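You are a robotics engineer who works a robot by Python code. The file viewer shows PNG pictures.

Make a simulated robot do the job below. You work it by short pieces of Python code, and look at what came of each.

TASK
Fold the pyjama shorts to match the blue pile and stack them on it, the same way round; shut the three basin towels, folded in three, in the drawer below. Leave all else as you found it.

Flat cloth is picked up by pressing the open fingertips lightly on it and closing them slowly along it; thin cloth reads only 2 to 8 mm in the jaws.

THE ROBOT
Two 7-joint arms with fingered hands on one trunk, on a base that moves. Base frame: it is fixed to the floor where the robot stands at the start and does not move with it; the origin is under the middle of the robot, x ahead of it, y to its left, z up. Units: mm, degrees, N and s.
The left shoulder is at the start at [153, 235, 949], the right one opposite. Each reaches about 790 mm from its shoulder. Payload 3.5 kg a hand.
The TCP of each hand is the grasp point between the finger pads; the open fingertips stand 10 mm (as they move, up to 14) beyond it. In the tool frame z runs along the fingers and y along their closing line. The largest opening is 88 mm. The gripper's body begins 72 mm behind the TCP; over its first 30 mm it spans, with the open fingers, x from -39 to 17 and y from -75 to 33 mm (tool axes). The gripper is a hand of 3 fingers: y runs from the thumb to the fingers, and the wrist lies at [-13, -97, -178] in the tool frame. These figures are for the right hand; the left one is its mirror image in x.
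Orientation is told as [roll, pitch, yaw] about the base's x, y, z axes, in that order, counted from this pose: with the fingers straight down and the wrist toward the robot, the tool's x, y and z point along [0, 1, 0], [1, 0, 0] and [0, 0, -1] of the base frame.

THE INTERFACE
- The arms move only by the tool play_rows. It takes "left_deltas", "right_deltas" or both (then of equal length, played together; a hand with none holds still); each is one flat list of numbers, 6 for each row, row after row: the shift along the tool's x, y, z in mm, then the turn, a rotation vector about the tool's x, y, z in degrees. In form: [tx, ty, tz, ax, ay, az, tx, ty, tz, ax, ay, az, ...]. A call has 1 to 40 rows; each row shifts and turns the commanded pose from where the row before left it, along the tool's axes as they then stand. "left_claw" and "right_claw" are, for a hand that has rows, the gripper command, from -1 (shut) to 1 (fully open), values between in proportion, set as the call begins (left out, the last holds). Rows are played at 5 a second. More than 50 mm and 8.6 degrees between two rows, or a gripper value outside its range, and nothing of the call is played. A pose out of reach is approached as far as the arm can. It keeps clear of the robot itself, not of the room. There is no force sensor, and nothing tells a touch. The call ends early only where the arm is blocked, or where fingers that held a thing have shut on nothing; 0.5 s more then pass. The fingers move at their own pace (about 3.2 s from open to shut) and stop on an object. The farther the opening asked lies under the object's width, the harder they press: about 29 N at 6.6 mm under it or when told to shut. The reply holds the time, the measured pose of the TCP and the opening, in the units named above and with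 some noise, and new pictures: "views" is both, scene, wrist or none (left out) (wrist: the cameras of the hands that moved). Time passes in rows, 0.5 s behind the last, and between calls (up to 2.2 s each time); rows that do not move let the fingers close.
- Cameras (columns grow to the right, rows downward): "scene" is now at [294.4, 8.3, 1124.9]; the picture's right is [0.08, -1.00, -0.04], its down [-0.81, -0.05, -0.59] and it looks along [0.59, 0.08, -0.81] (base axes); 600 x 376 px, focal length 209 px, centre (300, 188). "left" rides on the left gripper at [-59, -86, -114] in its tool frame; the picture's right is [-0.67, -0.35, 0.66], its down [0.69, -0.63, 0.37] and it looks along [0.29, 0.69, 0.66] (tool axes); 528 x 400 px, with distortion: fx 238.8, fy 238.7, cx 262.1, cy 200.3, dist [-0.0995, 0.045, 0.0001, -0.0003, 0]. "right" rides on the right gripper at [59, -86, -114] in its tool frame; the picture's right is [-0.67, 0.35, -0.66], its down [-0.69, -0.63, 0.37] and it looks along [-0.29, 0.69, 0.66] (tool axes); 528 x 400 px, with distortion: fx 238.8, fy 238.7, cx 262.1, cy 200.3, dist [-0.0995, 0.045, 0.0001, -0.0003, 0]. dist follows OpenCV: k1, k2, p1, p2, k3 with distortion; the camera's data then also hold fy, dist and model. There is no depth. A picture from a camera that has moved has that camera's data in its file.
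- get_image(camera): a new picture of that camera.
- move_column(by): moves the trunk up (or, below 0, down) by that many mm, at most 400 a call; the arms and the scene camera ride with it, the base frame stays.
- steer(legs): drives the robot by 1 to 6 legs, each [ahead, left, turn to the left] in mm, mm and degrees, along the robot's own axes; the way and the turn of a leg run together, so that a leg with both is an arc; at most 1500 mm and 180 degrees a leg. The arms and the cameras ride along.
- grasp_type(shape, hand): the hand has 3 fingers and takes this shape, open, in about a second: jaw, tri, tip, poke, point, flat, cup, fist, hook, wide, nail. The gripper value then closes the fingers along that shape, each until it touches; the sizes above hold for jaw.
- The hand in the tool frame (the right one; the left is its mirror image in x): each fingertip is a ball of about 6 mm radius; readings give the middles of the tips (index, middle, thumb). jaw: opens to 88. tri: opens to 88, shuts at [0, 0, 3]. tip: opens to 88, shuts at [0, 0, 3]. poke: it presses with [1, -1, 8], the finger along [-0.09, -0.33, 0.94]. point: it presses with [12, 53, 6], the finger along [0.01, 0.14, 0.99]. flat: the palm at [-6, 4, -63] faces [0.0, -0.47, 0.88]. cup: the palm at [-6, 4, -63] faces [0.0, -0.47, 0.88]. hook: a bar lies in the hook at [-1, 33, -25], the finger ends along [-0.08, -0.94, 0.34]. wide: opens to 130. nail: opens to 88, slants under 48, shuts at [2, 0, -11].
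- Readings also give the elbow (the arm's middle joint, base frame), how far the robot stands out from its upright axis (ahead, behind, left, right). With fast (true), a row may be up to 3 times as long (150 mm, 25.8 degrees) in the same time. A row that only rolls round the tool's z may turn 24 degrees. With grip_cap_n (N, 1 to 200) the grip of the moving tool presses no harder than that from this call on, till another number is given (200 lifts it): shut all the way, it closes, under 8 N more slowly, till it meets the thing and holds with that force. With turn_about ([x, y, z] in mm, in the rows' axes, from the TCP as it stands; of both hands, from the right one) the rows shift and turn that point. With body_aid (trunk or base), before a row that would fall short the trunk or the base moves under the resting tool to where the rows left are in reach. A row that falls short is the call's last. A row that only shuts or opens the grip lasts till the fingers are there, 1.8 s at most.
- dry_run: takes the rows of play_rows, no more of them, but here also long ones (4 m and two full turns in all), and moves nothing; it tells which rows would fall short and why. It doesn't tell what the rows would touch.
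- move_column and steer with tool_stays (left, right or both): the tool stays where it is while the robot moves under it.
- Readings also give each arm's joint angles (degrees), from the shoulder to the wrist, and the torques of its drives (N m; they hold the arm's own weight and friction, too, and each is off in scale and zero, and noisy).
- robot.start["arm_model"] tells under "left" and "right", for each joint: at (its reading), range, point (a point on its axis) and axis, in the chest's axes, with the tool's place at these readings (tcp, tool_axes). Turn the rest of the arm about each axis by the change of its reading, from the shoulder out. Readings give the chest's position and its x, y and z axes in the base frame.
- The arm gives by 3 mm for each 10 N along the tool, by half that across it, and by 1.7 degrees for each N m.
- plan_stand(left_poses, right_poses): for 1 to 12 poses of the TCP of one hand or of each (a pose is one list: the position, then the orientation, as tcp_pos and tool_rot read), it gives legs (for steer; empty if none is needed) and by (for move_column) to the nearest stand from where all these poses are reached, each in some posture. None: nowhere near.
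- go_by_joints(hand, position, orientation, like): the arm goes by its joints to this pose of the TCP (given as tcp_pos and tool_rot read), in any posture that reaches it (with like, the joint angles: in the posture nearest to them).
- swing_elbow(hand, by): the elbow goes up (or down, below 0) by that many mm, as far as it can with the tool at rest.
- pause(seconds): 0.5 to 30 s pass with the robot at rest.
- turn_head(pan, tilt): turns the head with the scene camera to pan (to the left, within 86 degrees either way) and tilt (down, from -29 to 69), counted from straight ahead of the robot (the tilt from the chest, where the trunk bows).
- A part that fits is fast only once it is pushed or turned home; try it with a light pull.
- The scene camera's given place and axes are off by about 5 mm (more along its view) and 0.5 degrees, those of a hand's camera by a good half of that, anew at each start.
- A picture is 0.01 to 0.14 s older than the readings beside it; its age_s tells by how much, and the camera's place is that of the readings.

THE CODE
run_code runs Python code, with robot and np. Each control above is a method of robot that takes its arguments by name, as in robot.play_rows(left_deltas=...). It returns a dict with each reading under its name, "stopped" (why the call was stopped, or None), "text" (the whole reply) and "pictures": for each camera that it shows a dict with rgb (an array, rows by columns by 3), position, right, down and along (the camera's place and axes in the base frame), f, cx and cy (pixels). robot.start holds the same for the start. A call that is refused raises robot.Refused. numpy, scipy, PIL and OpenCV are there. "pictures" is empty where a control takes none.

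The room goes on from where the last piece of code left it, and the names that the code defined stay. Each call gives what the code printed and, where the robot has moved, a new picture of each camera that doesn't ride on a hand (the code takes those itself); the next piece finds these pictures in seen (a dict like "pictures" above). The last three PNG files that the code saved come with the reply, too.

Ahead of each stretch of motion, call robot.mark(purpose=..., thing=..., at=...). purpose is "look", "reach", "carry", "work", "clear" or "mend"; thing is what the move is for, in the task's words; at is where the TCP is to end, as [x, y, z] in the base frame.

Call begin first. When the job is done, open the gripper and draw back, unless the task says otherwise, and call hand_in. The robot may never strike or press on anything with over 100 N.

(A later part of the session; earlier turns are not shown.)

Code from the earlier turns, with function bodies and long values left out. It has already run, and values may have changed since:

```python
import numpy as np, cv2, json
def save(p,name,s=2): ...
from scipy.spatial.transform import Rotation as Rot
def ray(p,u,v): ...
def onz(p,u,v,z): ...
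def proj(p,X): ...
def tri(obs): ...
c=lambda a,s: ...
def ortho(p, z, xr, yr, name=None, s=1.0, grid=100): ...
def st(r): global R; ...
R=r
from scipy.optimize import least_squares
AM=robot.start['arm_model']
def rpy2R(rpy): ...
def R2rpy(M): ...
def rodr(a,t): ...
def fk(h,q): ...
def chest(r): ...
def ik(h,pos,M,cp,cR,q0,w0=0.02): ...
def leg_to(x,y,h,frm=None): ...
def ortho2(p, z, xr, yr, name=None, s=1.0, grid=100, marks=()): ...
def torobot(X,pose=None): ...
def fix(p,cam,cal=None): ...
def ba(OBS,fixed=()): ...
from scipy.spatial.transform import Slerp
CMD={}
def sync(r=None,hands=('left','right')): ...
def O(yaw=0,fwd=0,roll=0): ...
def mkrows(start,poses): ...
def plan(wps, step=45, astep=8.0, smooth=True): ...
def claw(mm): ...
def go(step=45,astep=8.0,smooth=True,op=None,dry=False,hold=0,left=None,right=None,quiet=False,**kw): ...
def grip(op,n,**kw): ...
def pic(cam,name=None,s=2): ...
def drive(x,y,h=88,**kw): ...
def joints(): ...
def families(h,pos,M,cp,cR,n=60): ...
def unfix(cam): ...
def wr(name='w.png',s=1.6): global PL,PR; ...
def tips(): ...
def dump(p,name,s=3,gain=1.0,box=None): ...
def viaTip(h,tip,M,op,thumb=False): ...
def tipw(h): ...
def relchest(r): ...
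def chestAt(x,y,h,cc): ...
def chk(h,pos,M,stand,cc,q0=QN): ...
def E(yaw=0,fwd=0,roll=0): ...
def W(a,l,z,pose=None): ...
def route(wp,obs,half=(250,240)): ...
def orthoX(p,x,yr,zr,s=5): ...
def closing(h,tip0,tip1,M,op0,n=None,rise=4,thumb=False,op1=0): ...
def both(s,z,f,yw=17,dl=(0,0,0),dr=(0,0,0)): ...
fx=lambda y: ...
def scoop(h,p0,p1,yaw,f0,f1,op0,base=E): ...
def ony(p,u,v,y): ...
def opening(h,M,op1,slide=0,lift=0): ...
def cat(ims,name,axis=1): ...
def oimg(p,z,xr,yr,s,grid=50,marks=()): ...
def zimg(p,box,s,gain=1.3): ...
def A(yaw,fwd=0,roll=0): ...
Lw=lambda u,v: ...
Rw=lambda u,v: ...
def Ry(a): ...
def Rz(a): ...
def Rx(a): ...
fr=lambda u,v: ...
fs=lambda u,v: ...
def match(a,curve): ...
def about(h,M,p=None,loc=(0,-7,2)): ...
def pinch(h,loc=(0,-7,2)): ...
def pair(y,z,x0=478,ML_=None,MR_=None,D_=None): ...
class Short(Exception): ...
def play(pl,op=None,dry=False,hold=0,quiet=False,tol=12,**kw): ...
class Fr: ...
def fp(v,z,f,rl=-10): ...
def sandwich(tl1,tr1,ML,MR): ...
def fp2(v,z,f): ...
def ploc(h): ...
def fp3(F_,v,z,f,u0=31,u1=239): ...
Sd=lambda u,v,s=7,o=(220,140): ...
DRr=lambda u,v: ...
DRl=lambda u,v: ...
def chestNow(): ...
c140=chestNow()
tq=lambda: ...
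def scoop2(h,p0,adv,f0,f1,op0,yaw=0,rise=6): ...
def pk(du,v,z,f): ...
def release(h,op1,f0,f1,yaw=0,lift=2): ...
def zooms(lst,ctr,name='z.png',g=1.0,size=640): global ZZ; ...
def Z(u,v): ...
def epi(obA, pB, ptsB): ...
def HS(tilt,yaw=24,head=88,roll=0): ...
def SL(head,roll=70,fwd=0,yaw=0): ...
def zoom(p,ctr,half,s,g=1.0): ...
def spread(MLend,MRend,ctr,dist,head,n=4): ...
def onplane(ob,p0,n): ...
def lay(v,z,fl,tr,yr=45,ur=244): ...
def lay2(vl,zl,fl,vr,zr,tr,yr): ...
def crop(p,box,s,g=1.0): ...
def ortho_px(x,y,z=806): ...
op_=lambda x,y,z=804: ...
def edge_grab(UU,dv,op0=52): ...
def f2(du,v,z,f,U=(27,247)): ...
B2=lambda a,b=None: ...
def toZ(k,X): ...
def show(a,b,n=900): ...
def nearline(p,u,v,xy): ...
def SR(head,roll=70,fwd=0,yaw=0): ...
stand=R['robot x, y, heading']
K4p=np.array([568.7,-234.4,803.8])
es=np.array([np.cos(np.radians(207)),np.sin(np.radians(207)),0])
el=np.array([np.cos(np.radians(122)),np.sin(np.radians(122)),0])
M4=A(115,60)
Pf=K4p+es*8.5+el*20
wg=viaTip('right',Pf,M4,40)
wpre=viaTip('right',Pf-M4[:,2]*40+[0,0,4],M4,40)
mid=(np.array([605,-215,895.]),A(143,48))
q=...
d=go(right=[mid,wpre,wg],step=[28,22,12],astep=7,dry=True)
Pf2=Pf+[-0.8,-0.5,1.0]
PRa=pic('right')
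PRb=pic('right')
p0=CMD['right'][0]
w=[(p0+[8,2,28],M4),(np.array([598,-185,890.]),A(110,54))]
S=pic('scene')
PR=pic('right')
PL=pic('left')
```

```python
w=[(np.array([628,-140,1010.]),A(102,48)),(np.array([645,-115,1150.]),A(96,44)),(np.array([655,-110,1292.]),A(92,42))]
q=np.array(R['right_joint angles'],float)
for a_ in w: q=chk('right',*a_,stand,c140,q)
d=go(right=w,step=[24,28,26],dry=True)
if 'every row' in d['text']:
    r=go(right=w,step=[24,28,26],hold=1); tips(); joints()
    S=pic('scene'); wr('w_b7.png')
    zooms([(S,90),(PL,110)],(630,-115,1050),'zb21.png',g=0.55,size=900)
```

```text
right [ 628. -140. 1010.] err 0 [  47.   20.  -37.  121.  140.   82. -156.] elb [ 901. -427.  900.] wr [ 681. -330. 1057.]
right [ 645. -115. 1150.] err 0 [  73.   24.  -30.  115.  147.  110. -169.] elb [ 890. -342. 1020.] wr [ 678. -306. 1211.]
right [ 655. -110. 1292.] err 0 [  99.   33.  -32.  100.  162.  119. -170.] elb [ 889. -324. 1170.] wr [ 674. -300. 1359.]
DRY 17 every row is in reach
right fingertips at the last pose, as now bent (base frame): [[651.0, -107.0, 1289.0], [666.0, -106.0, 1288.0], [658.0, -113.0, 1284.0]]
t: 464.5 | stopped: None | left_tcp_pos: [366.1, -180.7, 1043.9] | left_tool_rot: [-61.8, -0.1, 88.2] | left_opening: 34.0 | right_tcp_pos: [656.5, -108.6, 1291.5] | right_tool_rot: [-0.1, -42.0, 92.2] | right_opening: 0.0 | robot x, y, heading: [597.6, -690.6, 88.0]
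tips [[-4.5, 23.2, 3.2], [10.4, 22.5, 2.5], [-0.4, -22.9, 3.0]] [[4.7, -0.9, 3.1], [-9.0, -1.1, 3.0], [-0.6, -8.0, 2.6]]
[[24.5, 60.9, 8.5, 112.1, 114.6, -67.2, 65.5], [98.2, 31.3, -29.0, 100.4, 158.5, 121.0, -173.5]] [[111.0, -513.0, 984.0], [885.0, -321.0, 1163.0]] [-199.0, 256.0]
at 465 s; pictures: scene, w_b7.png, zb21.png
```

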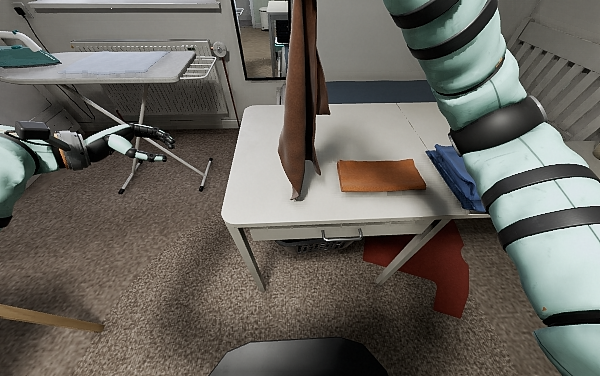

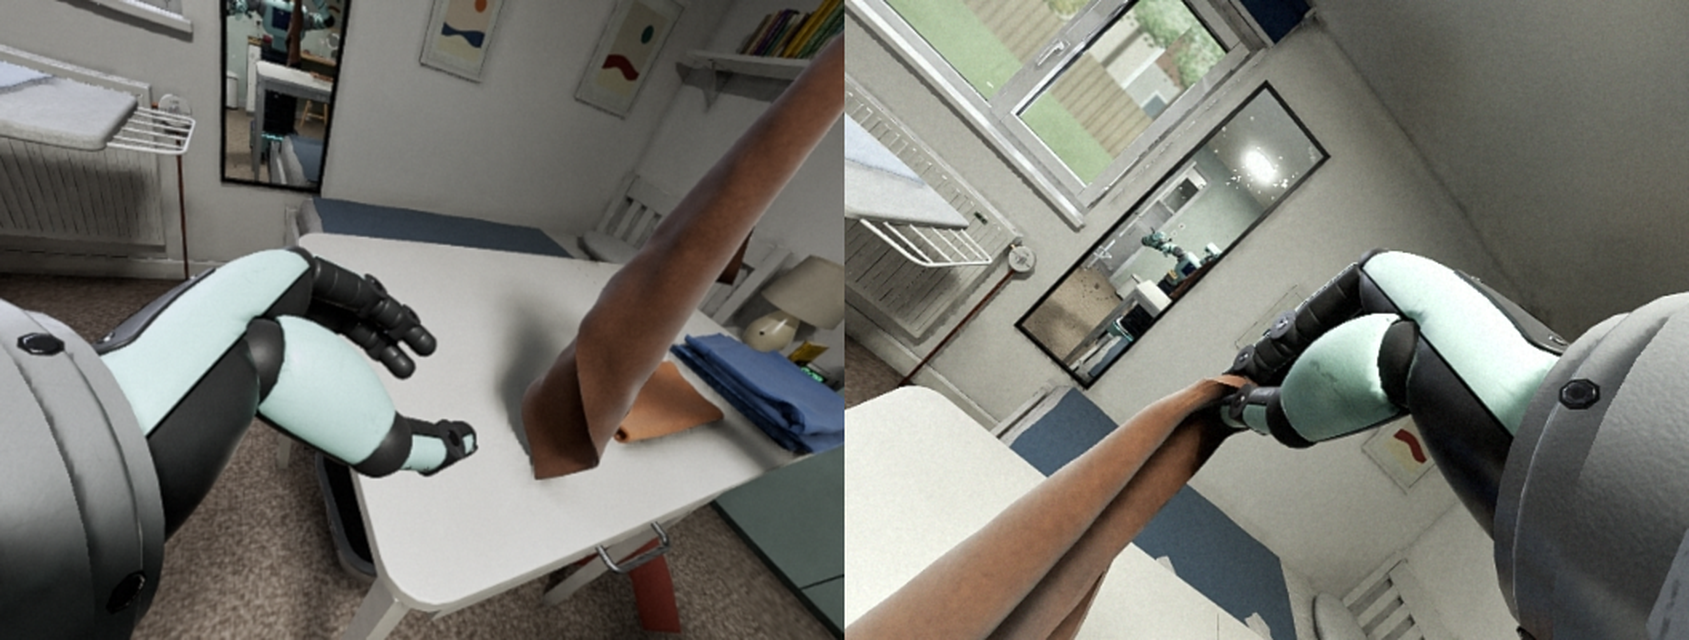

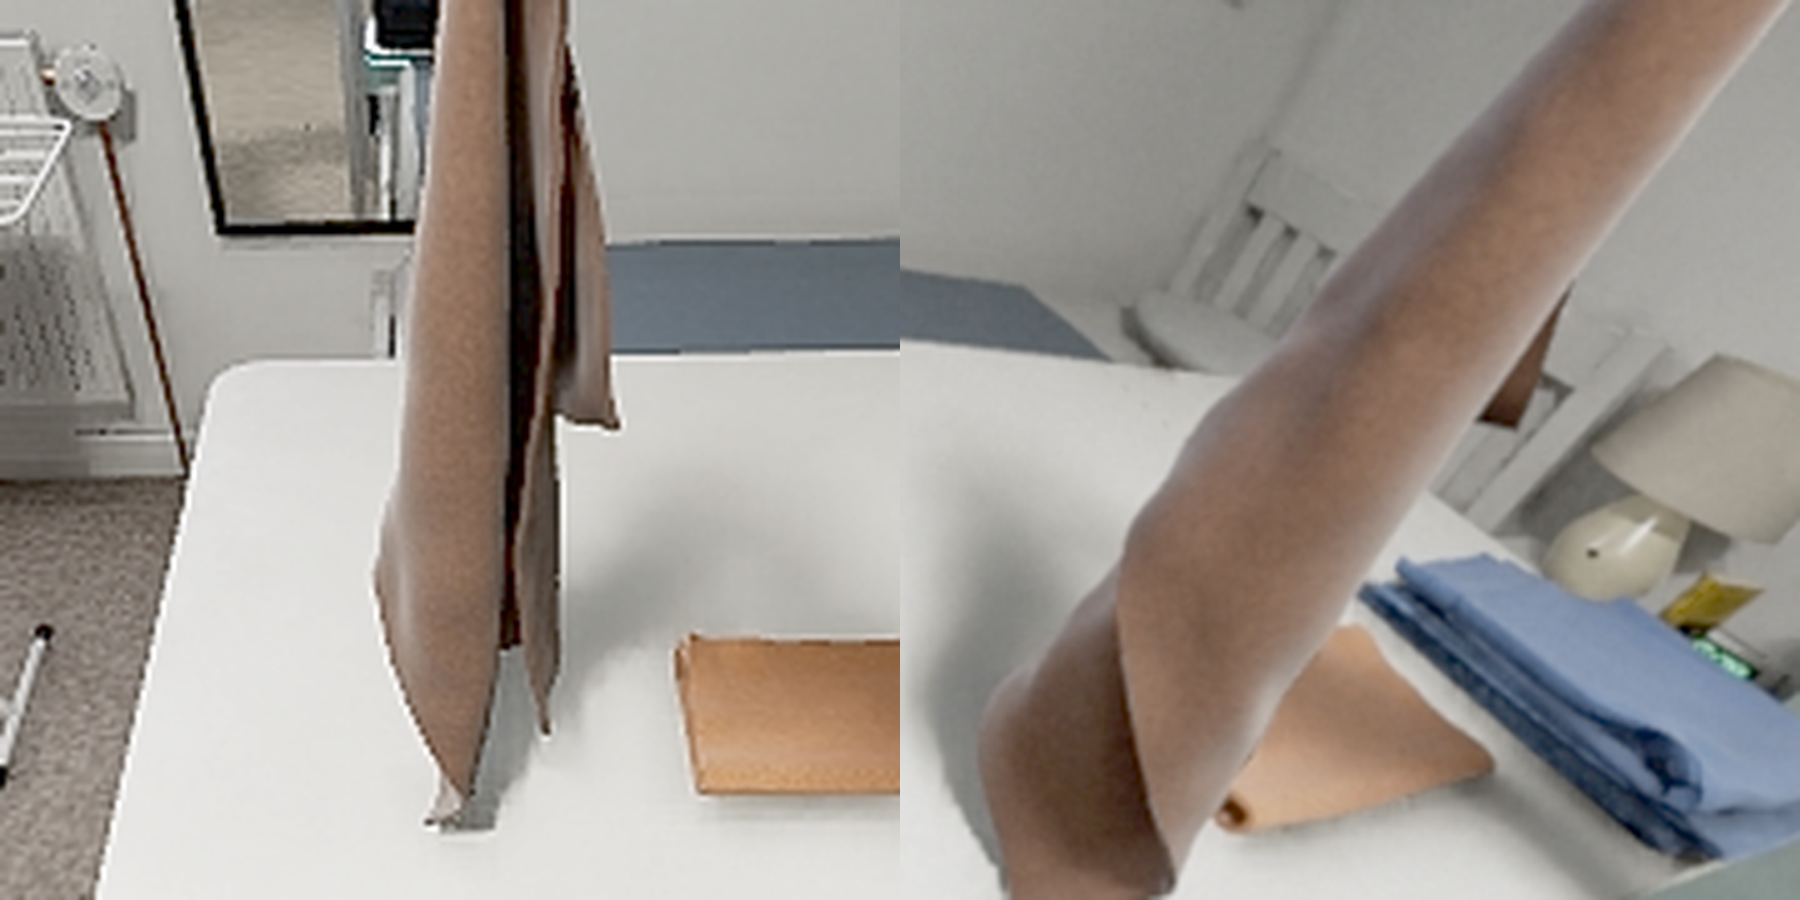

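```python
for _ in range(2): S=pic('scene')
PL=pic('left'); PR=pic('right')
dump(S,'d_b6.png',6,1.7,(255,0,355,215)); dump(PR,'d_b7.png',4.5,1.5,(0,200,300,400)); dump(PL,'d_b8.png',3.5,1.5,(300,0,528,320))
```

```text
at 468 s; pictures: d_b6.png, d_b7.png, d_b8.png
```

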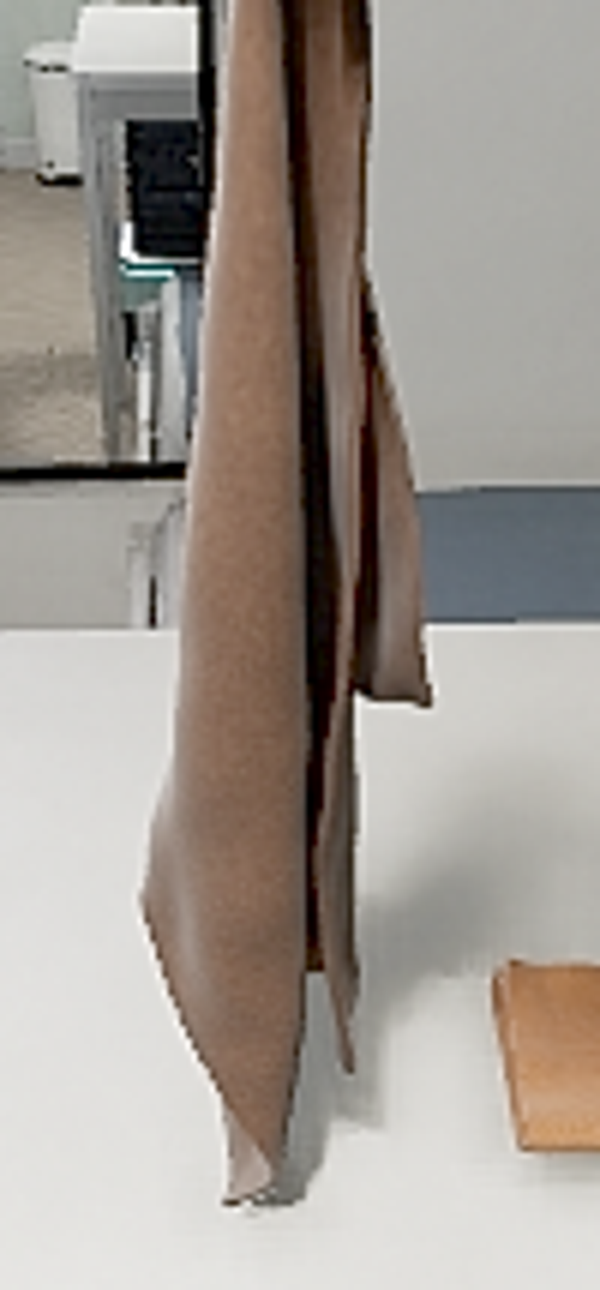

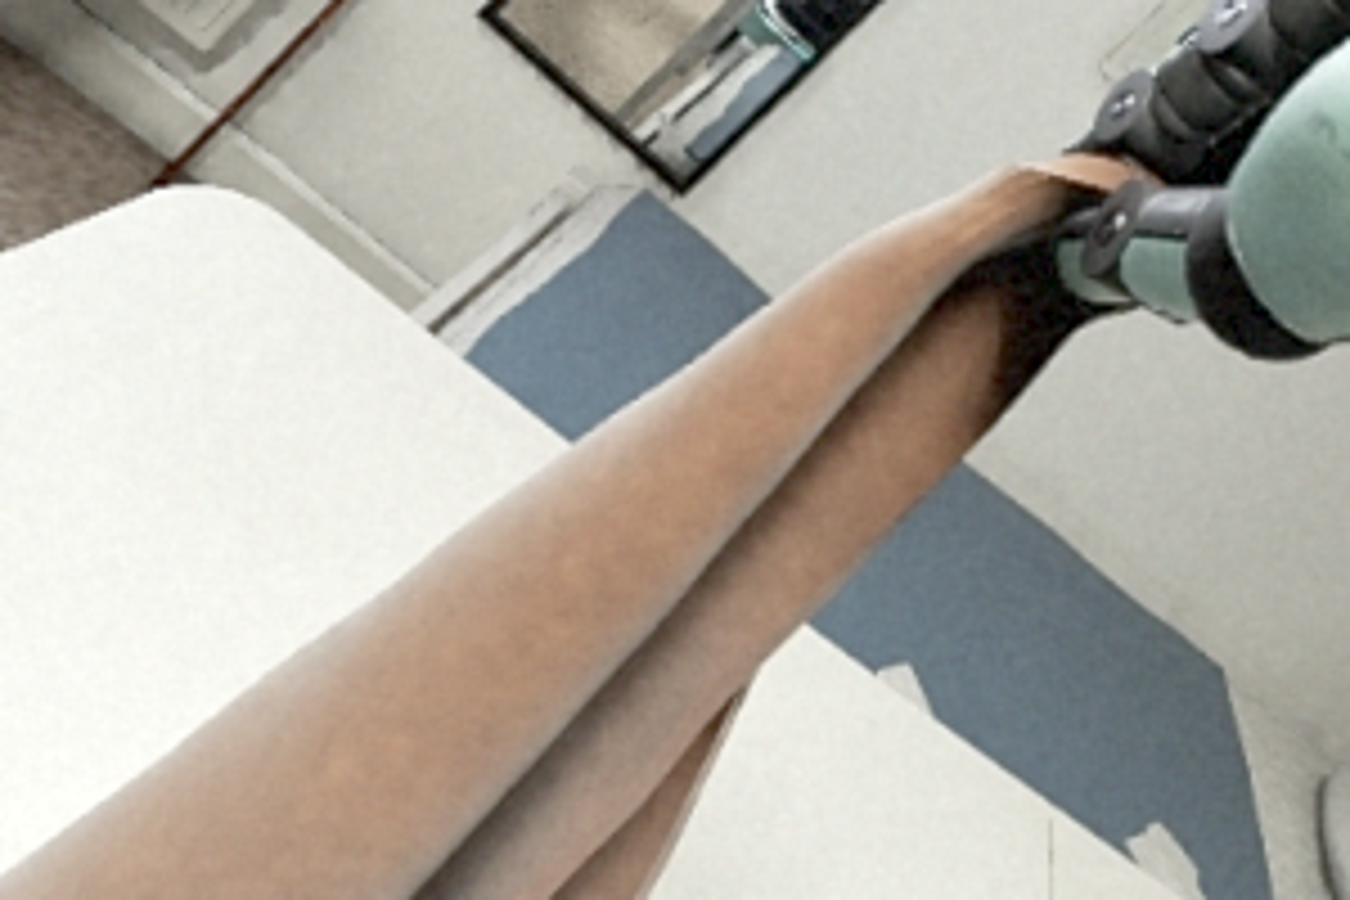

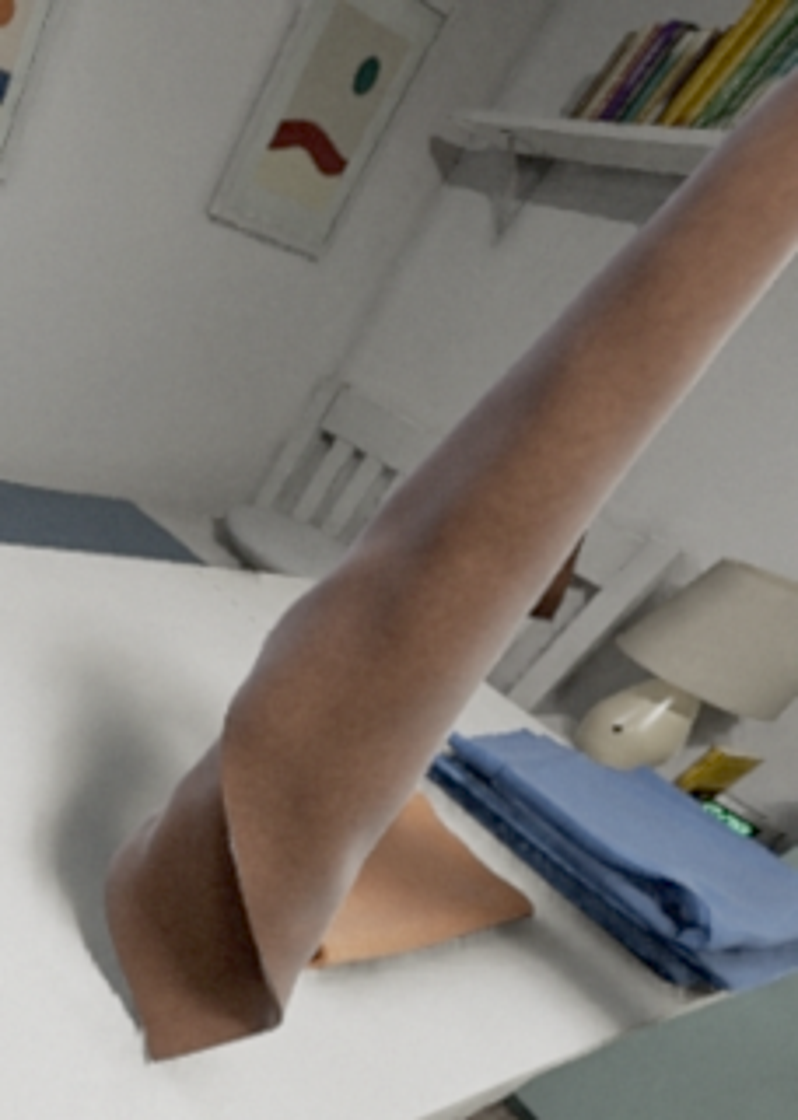

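```python
fS=lambda u,v:(S,255+c(u,6),c(v,6)); fL=lambda u,v:(PL,300+c(u,3.5),c(v,3.5)); fR=lambda u,v:(PR,c(u,4.5),200+c(v,4.5))
G=np.array(R['right_tcp_pos'])
for nm,o in (('upper corner',[fS(432,705),fL(553,618)]),('lowest',[fS(225,1203),fL(150,1060)]),('bend',[fS(275,1185),fL(282,1022)]),('left kink',[fS(143,900),fL(225,722)])):
    X,e=tri(o); print(nm,X,e,round(np.linalg.norm(X-G)))
for q_ in ((350,1075),(315,970),(355,690)): print(q_,nearline(*fS(*q_),(660,-100)))
print(epi(fR(700,800),S,[fS(370,290),fS(410,440),fS(432,705)]),epi(fR(745,685),S,[fS(365,100),fS(370,290),fS(410,440),fS(432,705)]))
print(epi(fR(700,760),S,[fS(368,100),fS(360,290),fS(350,600),fS(322,860)]))
```

```text
upper corner [ 705.1 -125.5 1069.5] [0.9, 0.9] 228
lowest [ 622.4 -148.3  800.7] [0.8, 0.8] 494
bend [ 646.3 -178.1  862.5] [5.4, 5.4] 435
left kink [593.6 -96.3 976.6] [12.9, 12.9] 321
(350, 1075) [ 690. -106.  847.]
(315, 970) [ 670. -101.  917.]
(355, 690) [ 680. -103. 1062.]
(array([ 695. ,  -82.3, 1148.1]), 0.0) (array([ 691.8,  -65.9, 1158.3]), 0.1)
(array([ 672.3, -115.2, 1186.7]), 0.2)
at 468 s; pictures: none, as the robot has not moved
```

```python
qR=np.array(R['right_joint angles'],float); qL=np.array(R['left_joint angles'],float)
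cpN,cRN=chestAt(*stand,c140)
print(np.round(AM['right']['axis'],2),AM['right']['range']); 
ax7=np.array(AM['right']['tool_axes'])@np.array(AM['right']['axis'][6]); print('j7 axis in tool',ax7.round(2))
def track(h,wps,q,n=8,start=None,verbose=False):
    p0,M0=start or CMD[h]; worst=0; qs=[]
    for p1,M1 in wps:
        sl=Slerp([0,1],Rot.from_matrix([M0,M1]))
        for t in np.linspace(0,1,n+1)[1:]:
            q,e=ik(h,p0*(1-t)+np.array(p1)*t,sl(t).as_matrix(),cpN,cRN,q,w0=0.03); worst=max(worst,e); qs.append(q)
        p0,M0=np.array(p1,float),M1
        if verbose: print(np.round(p1),'err',round(worst),q.round(),'g',(M1.T@[0,0,-1]).round(2))
    return q,worst,np.array(qs)
for pos in ([655,-110,1292],[680,10,1292]):
  for hd in (50,90,130,165):
    out=[]
    for f,ro in ((42,0),(10,0),(-10,0),(25,-45),(0,-45),(70,0)):
        M=Rz(hd-90)@Ry(ro)@A(90,f); q,e,_=track('right',[(pos,M)],qR,n=4); out.append(f'{f},{ro}:{e:.0f}')
    print(pos,hd,out)
```

```text
[[-0.   -0.96  0.3 ]
 [-0.87  0.15  0.48]
 [ 0.02 -0.94  0.33]
 [-0.56  0.26  0.78]
 [ 0.57  0.81  0.14]
 [ 0.15  0.64 -0.76]
 [ 0.88  0.   -0.48]] [[-66.0, 170.0], [-23.0, 147.0], [-147.0, 147.0], [2.0, 144.0], [-164.0, 164.0], [-164.0, 164.0], [-172.0, 172.0]]
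j7 axis in tool [0.  0.6 0.8]
[655, -110, 1292] 50 ['42,0:0', '10,0:15', '-10,0:30', '25,-45:111', '0,-45:143', '70,0:0']
[655, -110, 1292] 90 ['42,0:0', '10,0:67', '-10,0:111', '25,-45:88', '0,-45:145', '70,0:0']
[655, -110, 1292] 130 ['42,0:98', '10,0:158', '-10,0:202', '25,-45:111', '0,-45:152', '70,0:67']
[655, -110, 1292] 165 ['42,0:203', '10,0:249', '-10,0:284', '25,-45:126', '0,-45:174', '70,0:177']
[680, 10, 1292] 50 ['42,0:0', '10,0:42', '-10,0:73', '25,-45:88', '0,-45:145', '70,0:0']
[680, 10, 1292] 90 ['42,0:7', '10,0:61', '-10,0:103', '25,-45:86', '0,-45:126', '70,0:0']
[680, 10, 1292] 130 ['42,0:121', '10,0:175', '-10,0:205', '25,-45:120', '0,-45:156', '70,0:61']
[680, 10, 1292] 165 ['42,0:229', '10,0:270', '-10,0:302', '25,-45:138', '0,-45:146', '70,0:144']
at 468 s; pictures: none, as the robot has not moved
```

```python
print([epi(fL(*q_),S,[fS(432,705),fS(395,700),fS(355,690)]) for q_ in ((542,616),(531,612))])
print([epi(fL(*q_),S,[fS(432,705),fS(422,600),fS(410,440),fS(370,290)]) for q_ in ((570,580),(583,540))])
for pos in ([690,-130,1300],[720,-150,1300],[740,-160,1300]):
  for hd,f in ((30,42),(15,42),(15,25),(5,25),(15,60)):
    q,e,_=track('right',[(pos,A(hd,f))],qR,n=5); print(pos,hd,f,round(e),q.round())
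for hd in (35,55,70): chk('left',np.array([690,-195,1085.]),SL(90,72,0,hd),stand,c140,qL)
```

```text
[(array([ 690.7, -126.1, 1071.6]), 0.0), (array([ 686. , -123.5, 1071.6]), 0.0)]
[(array([ 702.2, -121.3, 1086.4]), 0.3), (array([ 699.8, -115.8, 1102.1]), 0.0)]
[690, -130, 1300] 30 42 17 [ 140.   21.  -96.   57.  162.  162. -162.]
[690, -130, 1300] 15 42 13 [ 136.   -5. -100.    4.  162.  152. -170.]
[690, -130, 1300] 15 25 19 [ 138.   -0.  -86.    4.  162.  155. -170.]
[690, -130, 1300] 5 25 38 [ 137.   -0.  -94.    4.  162.  162. -170.]
[690, -130, 1300] 15 60 20 [ 137.    1. -121.   27.  162.  162. -170.]
[720, -150, 1300] 30 42 32 [ 141.   32.  -96.   73.  162.  162. -158.]
[720, -150, 1300] 15 42 39 [ 135.   -3. -101.    4.  162.  152. -170.]
[720, -150, 1300] 15 25 38 [ 138.    2.  -87.    4.  162.  155. -170.]
[720, -150, 1300] 5 25 45 [ 137.    2.  -94.    4.  162.  161. -170.]
[720, -150, 1300] 15 60 46 [ 138.    5. -121.   31.  162.  162. -170.]
[740, -160, 1300] 30 42 37 [ 141.   38.  -96.   81.  162.  162. -157.]
[740, -160, 1300] 15 42 59 [ 137.    7. -106.   21.  162.  162. -170.]
[740, -160, 1300] 15 25 51 [ 138.    4.  -87.    4.  162.  154. -170.]
[740, -160, 1300] 5 25 54 [ 137.    4.  -94.    4.  162.  160. -170.]
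[740, -160, 1300] 15 60 57 [ 146.   24. -117.   69.  162.  162. -157.]
left [ 690. -195. 1085.] err 0 [  48.   -8.  -30.  122.   11. -106.  136.] elb [ 457. -434.  888.] wr [ 604. -374. 1128.]
left [ 690. -195. 1085.] err 0 [  52.  -14.  -37.  113.   -4. -122.  156.] elb [ 493. -435.  905.] wr [ 670. -392. 1128.]
left [ 690. -195. 1085.] err 0 [  56.  -20.  -38.  101.  -11. -134.  169.] elb [ 526. -441.  924.] wr [ 722. -391. 1128.]
at 468 s; pictures: none, as the robot has not moved
```

```python
def fkw(h,q):
    p,M,pts=fk(h,q); return cpN+cRN@p,cRN@M,cpN+pts@cRN.T
def desc(M):
    z=M[:,2]; x=M[:,0]; return 'xaz %4.0f z-el %4.0f g %s'%(np.degrees(np.arctan2(x[1],x[0]))%360,np.degrees(np.arcsin(z[2])),(M.T@[0,0,-1]).round(2))
print(fkw('right',qR)[0].round(),desc(fkw('right',qR)[1]))
qN=np.array([85,45,0,85,120,-80,0.])
T={}
for pos in ([570,-170,1305],[590,-210,1305]):
  for hd,f,ro in ((185,40,0),(200,40,0),(215,40,0),(200,55,0),(200,45,-20)):
    M=Rz(hd-90)@Ry(ro)@A(90,f); print(hd,f,ro,end=' '); T[(pos[1],hd,f,ro)]=chk('right',np.array(pos,float),M,stand,c140,qN)
for yw in (-30,-45,-60): chk('left',np.array([590,-150,1090.]),SL(90,72,0,yw),stand,c140,qL)
q1=T[(-210,200,40,0)]
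for t in np.linspace(0,1,9):
    p,M,pts=fkw('right',qR*(1-t)+q1*t); print(p.round(),desc(M),'elb',pts[3].round())
```

```text
[ 658. -113. 1295.] xaz  182 z-el  -48 g [ 0.   -0.67  0.74]
185 40 0 right [ 570. -170. 1305.] err 0 [ 101.   23.  -11.   57.  137. -100.   -4.] elb [ 846. -319. 1172.] wr [ 757. -141. 1379.]
200 40 0 right [ 570. -170. 1305.] err 0 [ 114.   16.    1.   25.  149. -127.   -9.] elb [ 796. -334. 1230.] wr [ 743.  -94. 1379.]
215 40 0 right [ 570. -170. 1305.] err 28 [ 120.   13.   25.   11.  143. -148.   -5.] elb [ 782. -346. 1256.] wr [ 733.  -85. 1366.]
200 55 0 right [ 570. -170. 1305.] err 0 [ 102.   15.    1.   41.  151. -112.  -13.] elb [ 812. -319. 1164.] wr [ 755.  -89. 1328.]
200 45 -20 right [ 570. -170. 1305.] err 0 [ 103.   17.   -1.   46.  147. -114.  -27.] elb [ 818. -320. 1176.] wr [ 755. -111. 1363.]
185 40 0 right [ 590. -210. 1305.] err 0 [ 96.  29. -13.  73. 140. -95.   3.] elb [ 884. -321. 1152.] wr [ 777. -181. 1379.]
200 40 0 right [ 590. -210. 1305.] err 0 [ 102.   23.  -10.   54.  156. -115.   -2.] elb [ 845. -319. 1176.] wr [ 763. -134. 1379.]
215 40 0 right [ 590. -210. 1305.] err 3 [ 117.   12.   22.   21.  162. -162.   15.] elb [ 781. -339. 1240.] wr [ 737.  -92. 1379.]
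200 55 0 right [ 590. -210. 1305.] err 0 [  93.   20.   -4.   63.  153. -102.   -8.] elb [ 847. -317. 1122.] wr [ 775. -129. 1328.]
200 45 -20 right [ 590. -210. 1305.] err 0 [  96.   22.   -5.   65.  149. -107.  -20.] elb [ 853. -317. 1142.] wr [ 775. -151. 1363.]
left [ 590. -150. 1090.] err 0 [ 60.  33. -14.  89. 120. -77.  62.] elb [ 263. -355.  981.] wr [ 392. -147. 1133.]
left [ 590. -150. 1090.] err 0 [ 67.  29. -13.  72. 137. -96.  54.] elb [ 298. -332. 1004.] wr [ 399.  -96. 1133.]
left [ 590. -150. 1090.] err 0 [  77.   23.  -12.   51.  152. -120.   52.] elb [ 343. -311. 1043.] wr [ 419.  -49. 1133.]
[ 658. -113. 1295.] xaz  182 z-el  -48 g [ 0.   -0.67  0.74] elb [ 884. -322. 1163.]
[ 653.  -82. 1386.] xaz  186 z-el  -25 g [-0.17 -0.89  0.42] elb [ 879. -321. 1165.]
[ 639.  -83. 1467.] xaz  200 z-el   -4 g [-0.24 -0.97  0.07] elb [ 874. -321. 1167.]
[ 615. -111. 1520.] xaz  218 z-el   11 g [-0.15 -0.97 -0.19] elb [ 869. -320. 1168.]
[ 588. -151. 1536.] xaz  237 z-el   16 g [ 0.03 -0.96 -0.28] elb [ 865. -320. 1170.]
[ 565. -190. 1513.] xaz  255 z-el    9 g [ 0.21 -0.97 -0.15] elb [ 860. -320. 1172.]
[ 554. -216. 1459.] xaz  274 z-el   -8 g [ 0.26 -0.96  0.13] elb [ 855. -320. 1173.]
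[ 562. -223. 1385.] xaz  287 z-el  -28 g [ 0.17 -0.86  0.47] elb [ 850. -319. 1175.]
[ 590. -210. 1305.] xaz  290 z-el  -50 g [ 0.   -0.64  0.77] elb [ 845. -319. 1176.]
at 468 s; pictures: none, as the robot has not moved
```

```python
pE=np.array([590,-205,1312.]); ME=A(197,42); q1,e=ik('right',pE,ME,cpN,cRN,T[(-210,200,40,0)],w0=0.03); print(q1.round(),e)
pS,MS=CMD['right']; pf0,Mf0,_=fkw('right',qR); path=[]; N=24; qs=[]
lo,hi=np.array(AM['right']['range']).T
for k in range(1,N+1):
    t=k/N; s=t*t*(3-2*t)*0.5+t*0.5; ql=qR*(1-s)+q1*s; b=np.sin(np.pi*s)
    pd=pf0*(1-s)+pE*s+[0,0,95*b]
    def f(q):
        p,M,_=fkw('right',q); return np.r_[(p-pd)*0.5,(q-ql)*[1,1,1,1,3,6,3],60*b*(M[2,2]+0.2)]
    q=least_squares(f,np.clip(ql,lo+.1,hi-.1),bounds=(lo,hi)).x if k<N else q1
    p,M,pts=fkw('right',q); qs.append(q)
    corr=Rot.from_rotvec(Rot.from_matrix(MS@Mf0.T).as_rotvec()*(1-s)).as_matrix()
    path.append((p+(pS-pf0)*(1-s),corr@M))
    if k%3==0: print(p.round(),desc(M),q.round())
st_=[CMD['right']]+path
print(max(np.linalg.norm(a[0]-b[0]) for a,b in zip(st_[:-1],st_[1:])),max(np.degrees(Rot.from_matrix(a[1].T@b[1]).magnitude()) for a,b in zip(st_[:-1],st_[1:])))
```

```text
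[ 101.   24.   -9.   56.  152. -111.   -3.] 0.004417659560547319
[ 647. -109. 1328.] xaz  187 z-el  -32 g [-0.07 -0.85  0.52] [  94.   32.  -29.  105.  158.  102. -159.]
[ 634. -113. 1367.] xaz  199 z-el  -12 g [-0.15 -0.97  0.21] [  88.   33.  -27.  107.  157.   74. -139.]
[ 620. -122. 1397.] xaz  215 z-el    3 g [-0.09 -0.99 -0.05] [  84.   35.  -27.  103.  157.   41. -114.]
[ 608. -140. 1409.] xaz  233 z-el    6 g [ 0.12 -0.99 -0.11] [ 85.  39. -27.  94. 156.   5. -88.]
[ 601. -161. 1401.] xaz  254 z-el   -2 g [ 0.22 -0.98  0.03] [ 87.  36. -21.  83. 155. -31. -61.]
[ 596. -179. 1373.] xaz  273 z-el  -15 g [ 0.17 -0.95  0.25] [ 90.  29. -13.  71. 154. -64. -37.]
[ 592. -194. 1339.] xaz  284 z-el  -33 g [ 0.08 -0.84  0.54] [ 96.  26. -10.  61. 153. -91. -17.]
[ 590. -205. 1312.] xaz  287 z-el  -48 g [-0.   -0.67  0.74] [ 101.   24.   -9.   56.  152. -111.   -3.]
14.3251888344186 7.480076499569115
at 468 s; pictures: none, as the robot has not moved
```

```python
ML1=SL(90,70,0,-38); pL1=np.array([478,-100,1108.])
pL0,ML0=CMD['left']; sl=Slerp([0,1],Rot.from_matrix([ML0,ML1]))
lp=[(pL0+(pL1-pL0)*s,sl(s).as_matrix()) for s in [(k/N)**1.3 for k in range(1,N+1)]]
d=play({'left':lp,'right':path},dry=True)
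if 'every row' in d['text']:
    robot.mark(purpose='work',thing='turn the hanging brown basin towel so that its second corner faces the left hand',at=[float(x) for x in pE])
    r=play({'left':lp,'right':path},hold=2); joints(); tips()
    S=pic('scene'); wr('w_b9.png')
    zooms([(S,90),(PL,130)],(590,-170,1080),'zb22.png',g=0.55,size=900)
```

```text
DRY 24 every row is in reach
left fingertips at the last pose, as now bent (base frame): [[497.0, -84.0, 1111.0], [493.0, -81.0, 1097.0], [467.0, -119.0, 1106.0]]
right fingertips at the last pose, as now bent (base frame): [[591.0, -209.0, 1309.0], [587.0, -196.0, 1308.0], [595.0, -202.0, 1304.0]]
t: 473.0 | stopped: None | left_tcp_pos: [479.5, -98.9, 1107.5] | left_tool_rot: [-70.0, -0.2, 52.1] | left_opening: 34.0 | right_tcp_pos: [591.6, -202.9, 1311.4] | right_tool_rot: [0.0, -41.8, -163.0] | right_opening: 0.0 | robot x, y, heading: [597.6, -690.6, 88.0]
[[70.6, 42.1, -14.9, 60.8, 148.5, -101.6, 48.3], [102.4, 29.7, -20.2, 57.5, 159.7, -103.0, -8.6]] [[243.0, -338.0, 1050.0], [874.0, -323.0, 1185.0]] [-199.0, 256.0]
tips [[-4.5, 23.2, 3.2], [10.4, 22.5, 2.5], [-0.4, -22.9, 3.0]] [[5.0, -0.3, 2.7], [-8.9, 0.3, 3.9], [-2.8, -8.0, 2.7]]
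at 473 s; pictures: scene, w_b9.png, zb22.png
```

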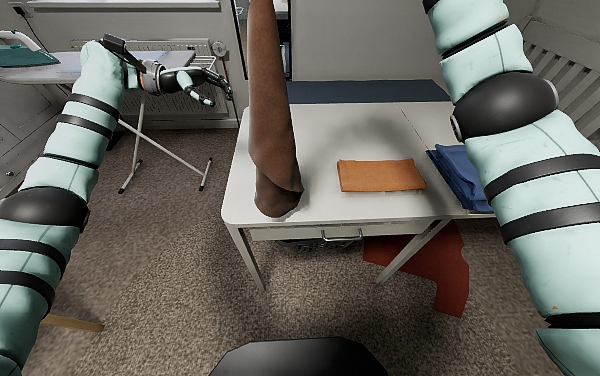

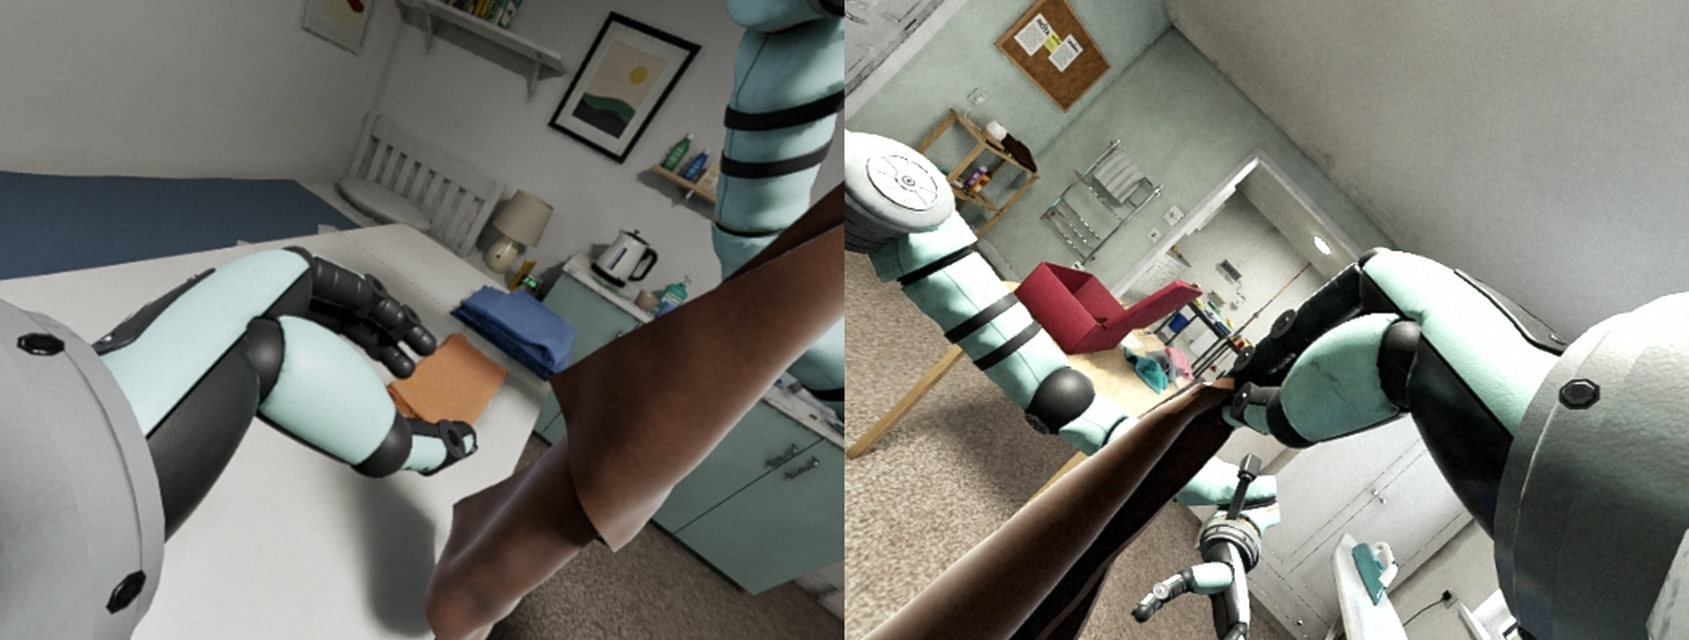

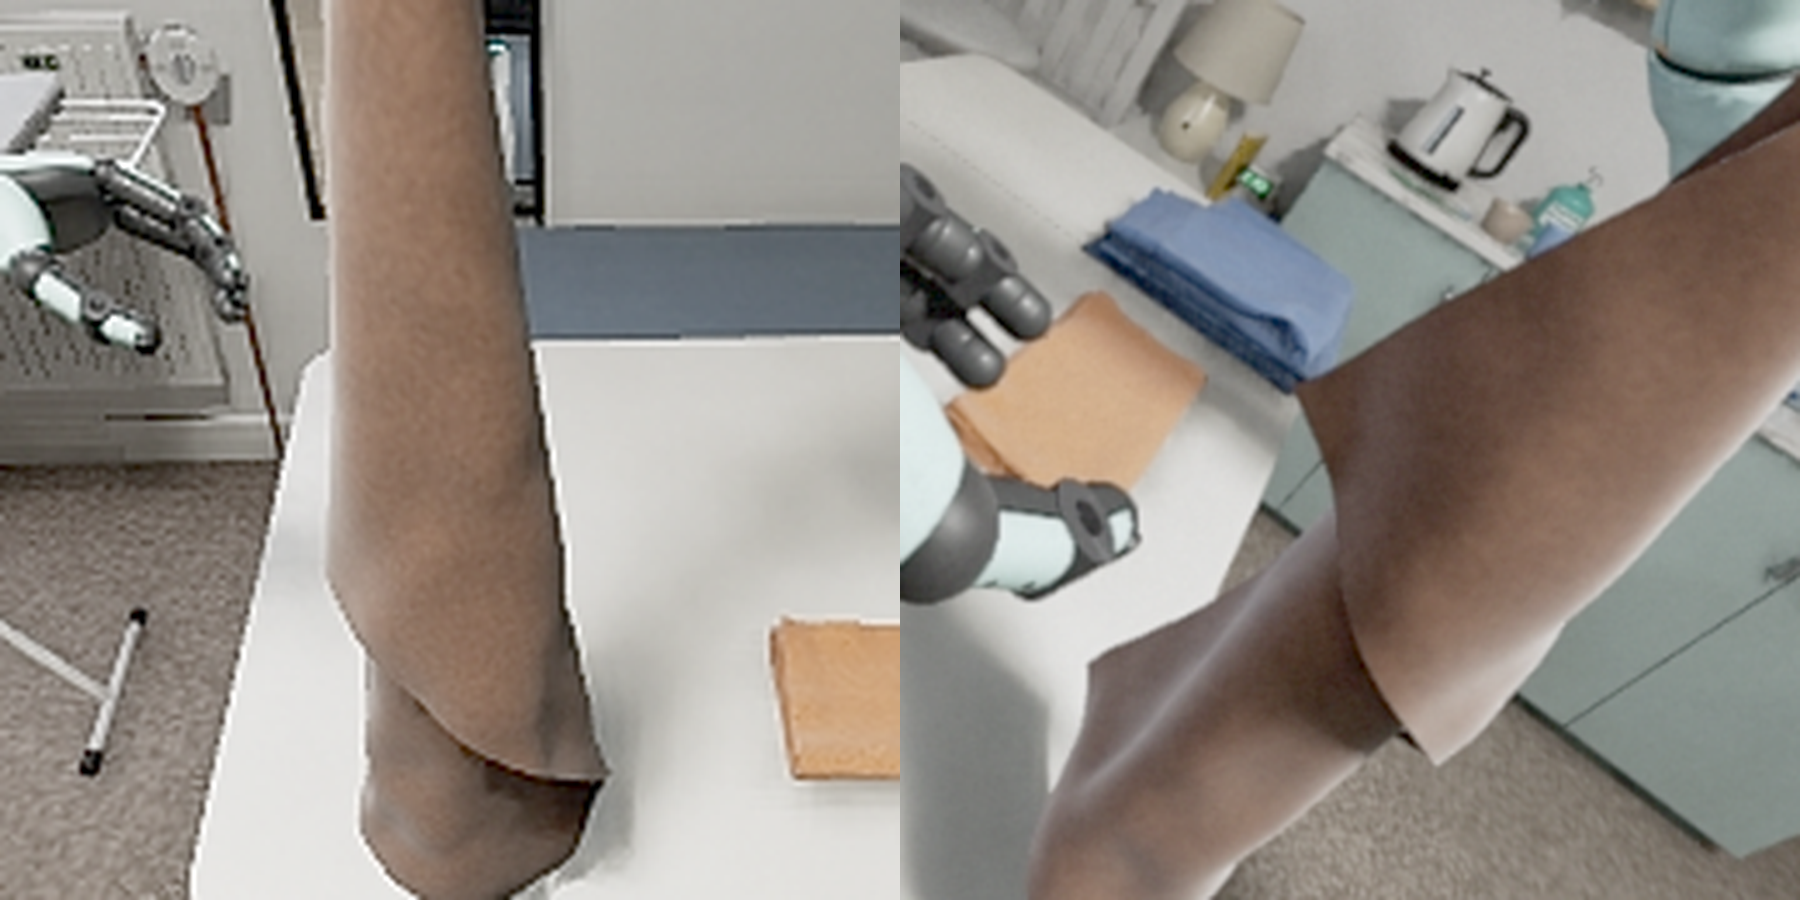

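```python
PL=pic('left'); PLv1=PL; S=pic('scene'); PR=pic('right')
zooms([(S,90),(PL,70)],(575,-160,1090),'zb23.png',g=0.55,size=900)
G=np.array(R['right_tcp_pos']); zz=ZZ
zooms([(S,90),(PL,130)],(590,-170,1080),'/tmp/t.bmp',size=900)
o,d=ray(*Z(1295,385))
for t in range(200,320,15):
    X=o+d*t; print(t,X.round(),round(np.linalg.norm(X-G)),toZ(0,X),proj(PR,X).round())
ZZ=zz
```

```text
200 [ 535. -138. 1115.] 215 (300, 333) [152. 421.]
215 [ 548. -140. 1108.] 217 (338, 350) [137. 440.]
230 [ 561. -141. 1102.] 221 (374, 367) [119. 465.]
245 [ 575. -143. 1095.] 225 (410, 383) [ 95. 497.]
260 [ 588. -145. 1089.] 230 (446, 399) [ 63. 543.]
275 [ 601. -147. 1082.] 236 (480, 415) [ 13. 615.]
290 [ 615. -149. 1075.] 243 (514, 430) [-71. 738.]
305 [ 628. -150. 1069.] 251 (547, 445) [-227.  968.]
at 475 s; pictures: zb23.png
```

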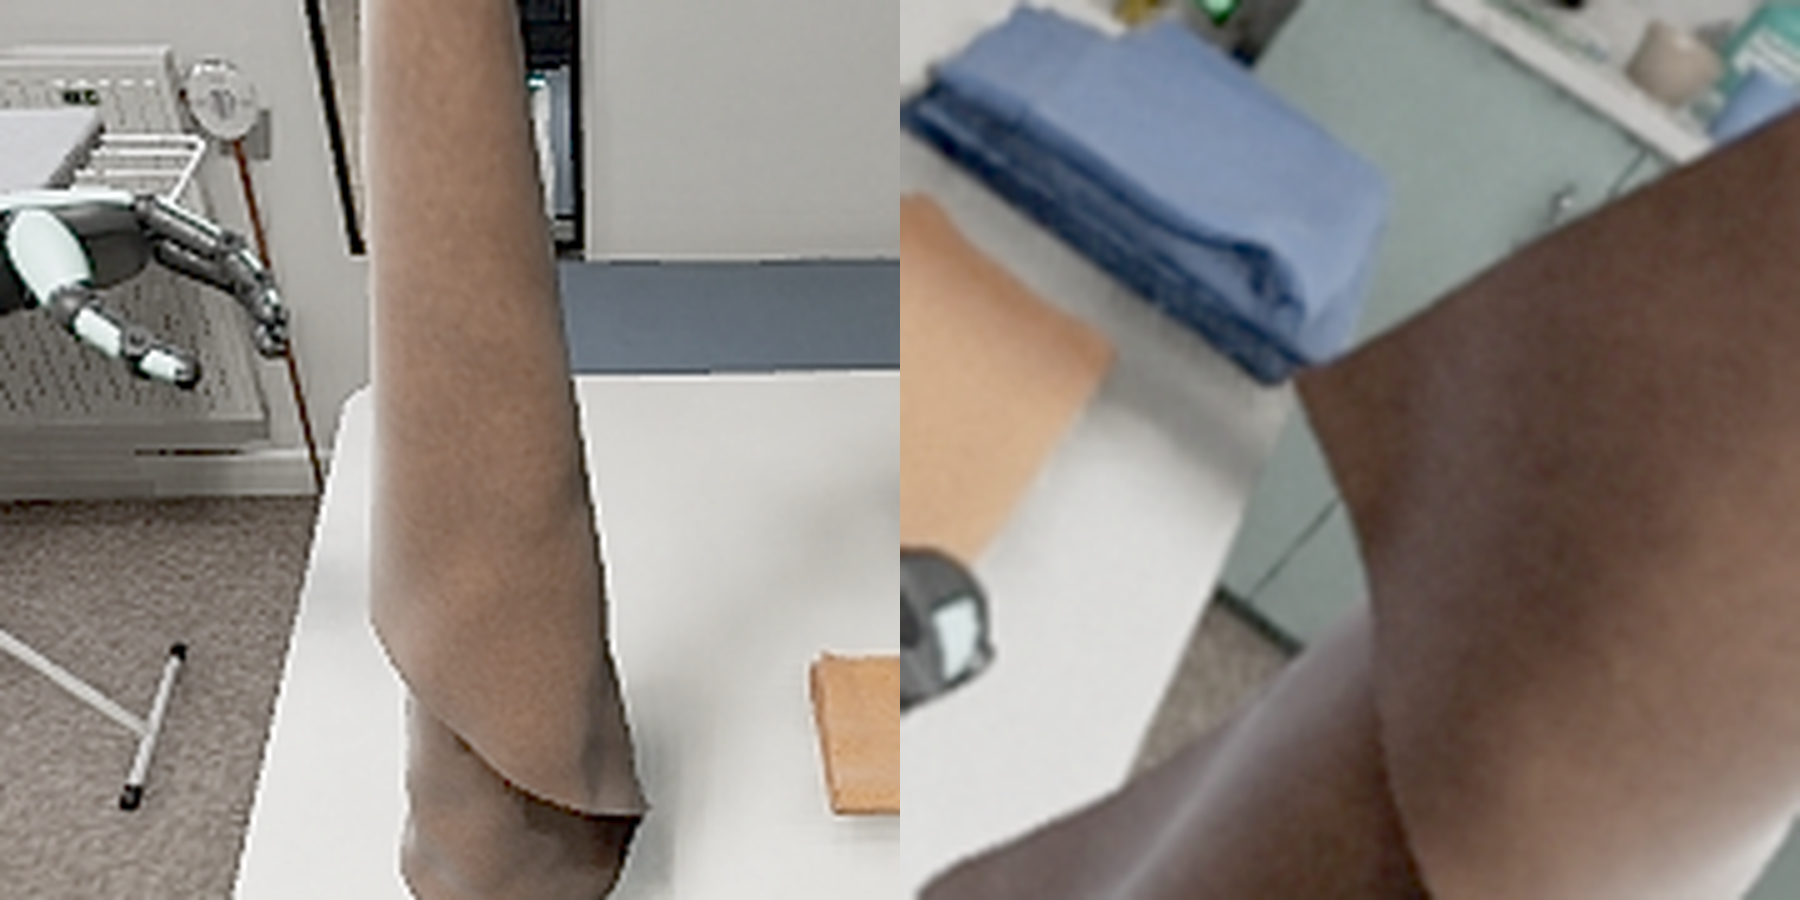

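```python
qR=np.array(R['right_joint angles'],float); qL=np.array(R['left_joint angles'],float)
# long edge of the flap: match scene points with the left picture
edgeL=[Z(1293,378),Z(1335,470),Z(1368,570),Z(1382,720),Z(1400,830),Z(1428,900)]
for q_ in ((372,622),(385,655),(410,692)): print(epi(Z(*q_),PL,edgeL))
for pos in ([575,-255,1312],[555,-255,1312]):
    for hd,f in ((205,42),(212,42),(212,55),(220,55)):
        q,e,_=track('right',[(pos,A(hd,f))],qR,n=3); print(pos,hd,f,round(e),q.round())
for pos in ([560,-200,1102],[535,-150,1118]):
    for yw,ro in ((-55,70),(-68,70),(-80,70),(-68,55)):
        q,e,_=track('left',[(pos,SL(90,ro,0,yw))],qL,n=3); print(pos,yw,ro,round(e),q.round())
```

```text
(array([ 542.9, -205.8, 1050.1]), 4.9)
(array([ 549.1, -212. , 1041.7]), 8.5)
(array([ 559.3, -219.4, 1030.9]), 11.4)
[575, -255, 1312] 205 42 0 [ 100.   26.  -18.   65.  162. -104.   -5.]
[575, -255, 1312] 212 42 0 [ 102.   16.   -2.   56.  162. -125.    6.]
[575, -255, 1312] 212 55 0 [  95.   16.   -4.   63.  162. -109.   -4.]
[575, -255, 1312] 220 55 0 [ 100.    4.   19.   52.  162. -137.   14.]
[555, -255, 1312] 205 42 0 [ 102.   25.  -21.   63.  162. -101.   -8.]
[555, -255, 1312] 212 42 0 [ 104.   16.   -7.   54.  162. -120.    0.]
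[555, -255, 1312] 212 55 0 [  96.   16.   -8.   61.  162. -105.   -8.]
[555, -255, 1312] 220 55 0 [ 101.    5.   11.   49.  162. -130.    5.]
[560, -200, 1102] -55 70 0 [  67.   37.  -19.   79.  152. -101.   53.]
[560, -200, 1102] -68 70 0 [  72.   26.  -11.   65.  162. -129.   63.]
[560, -200, 1102] -80 70 33 [  74.   18.   -2.   62.  162. -143.   70.]
[560, -200, 1102] -68 55 0 [  77.   36.  -25.   70.  159. -118.   48.]
[535, -150, 1118] -55 70 0 [  75.   36.  -20.   60.  159. -112.   51.]
[535, -150, 1118] -68 70 9 [  83.   20.    7.   41.  162. -155.   74.]
[535, -150, 1118] -80 70 39 [ 101.   20.    1.    4.  162. -162.   54.]
[535, -150, 1118] -68 55 0 [  86.   30.  -16.   47.  162. -139.   52.]
at 475 s; pictures: none, as the robot has not moved
```

```python
wR=[(np.array([572,-252,1312.]),A(210,48))]; wL=[(np.array([492,-128,1120.]),SL(90,68,0,-50))]
d=go(left=wL,right=wR,step=12,astep=3,dry=True)
if 'every row' in d['text']:
    robot.mark(purpose='reach',thing='brown basin towel, second corner',at=[560,-205,1100])
    r=go(left=wL,right=wR,step=12,astep=3,hold=2); joints(); tips()
    for _ in range(2): S=pic('scene')
    PL=pic('left'); PLv1=PL
    zooms([(S,70),(PL,90)],(558,-200,1089),'zb24.png',g=0.55,size=900); print(toZ(0,(558,-196,1089)),toZ(1,(558,-196,1089)))
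```

```text
DRY 5 every row is in reach
left fingertips at the last pose, as now bent (base frame): [[514.0, -116.0, 1123.0], [510.0, -112.0, 1109.0], [477.0, -144.0, 1118.0]]
right fingertips at the last pose, as now bent (base frame): [[576.0, -256.0, 1309.0], [567.0, -244.0, 1309.0], [576.0, -247.0, 1303.0]]
t: 477.4 | stopped: None | left_tcp_pos: [494.0, -127.6, 1119.5] | left_tool_rot: [-68.1, -0.1, 40.1] | left_opening: 34.0 | right_tcp_pos: [573.8, -251.1, 1311.1] | right_tool_rot: [0.2, -47.8, -150.4] | right_opening: 0.0 | robot x, y, heading: [597.6, -690.6, 88.0]
[[75.0, 38.6, -14.6, 57.3, 156.8, -116.5, 52.6], [98.0, 20.2, -9.3, 62.4, 162.1, -109.3, -3.1]] [[266.0, -325.0, 1063.0], [838.0, -317.0, 1151.0]] [-199.0, 256.0]
tips [[-4.5, 23.2, 3.2], [10.4, 22.5, 2.5], [-0.4, -22.9, 3.0]] [[5.0, -0.3, 2.7], [-8.9, 0.3, 3.9], [-2.8, -8.0, 2.7]]
(450, 447) (1334, 441)
at 478 s; pictures: scene, zb24.png
```

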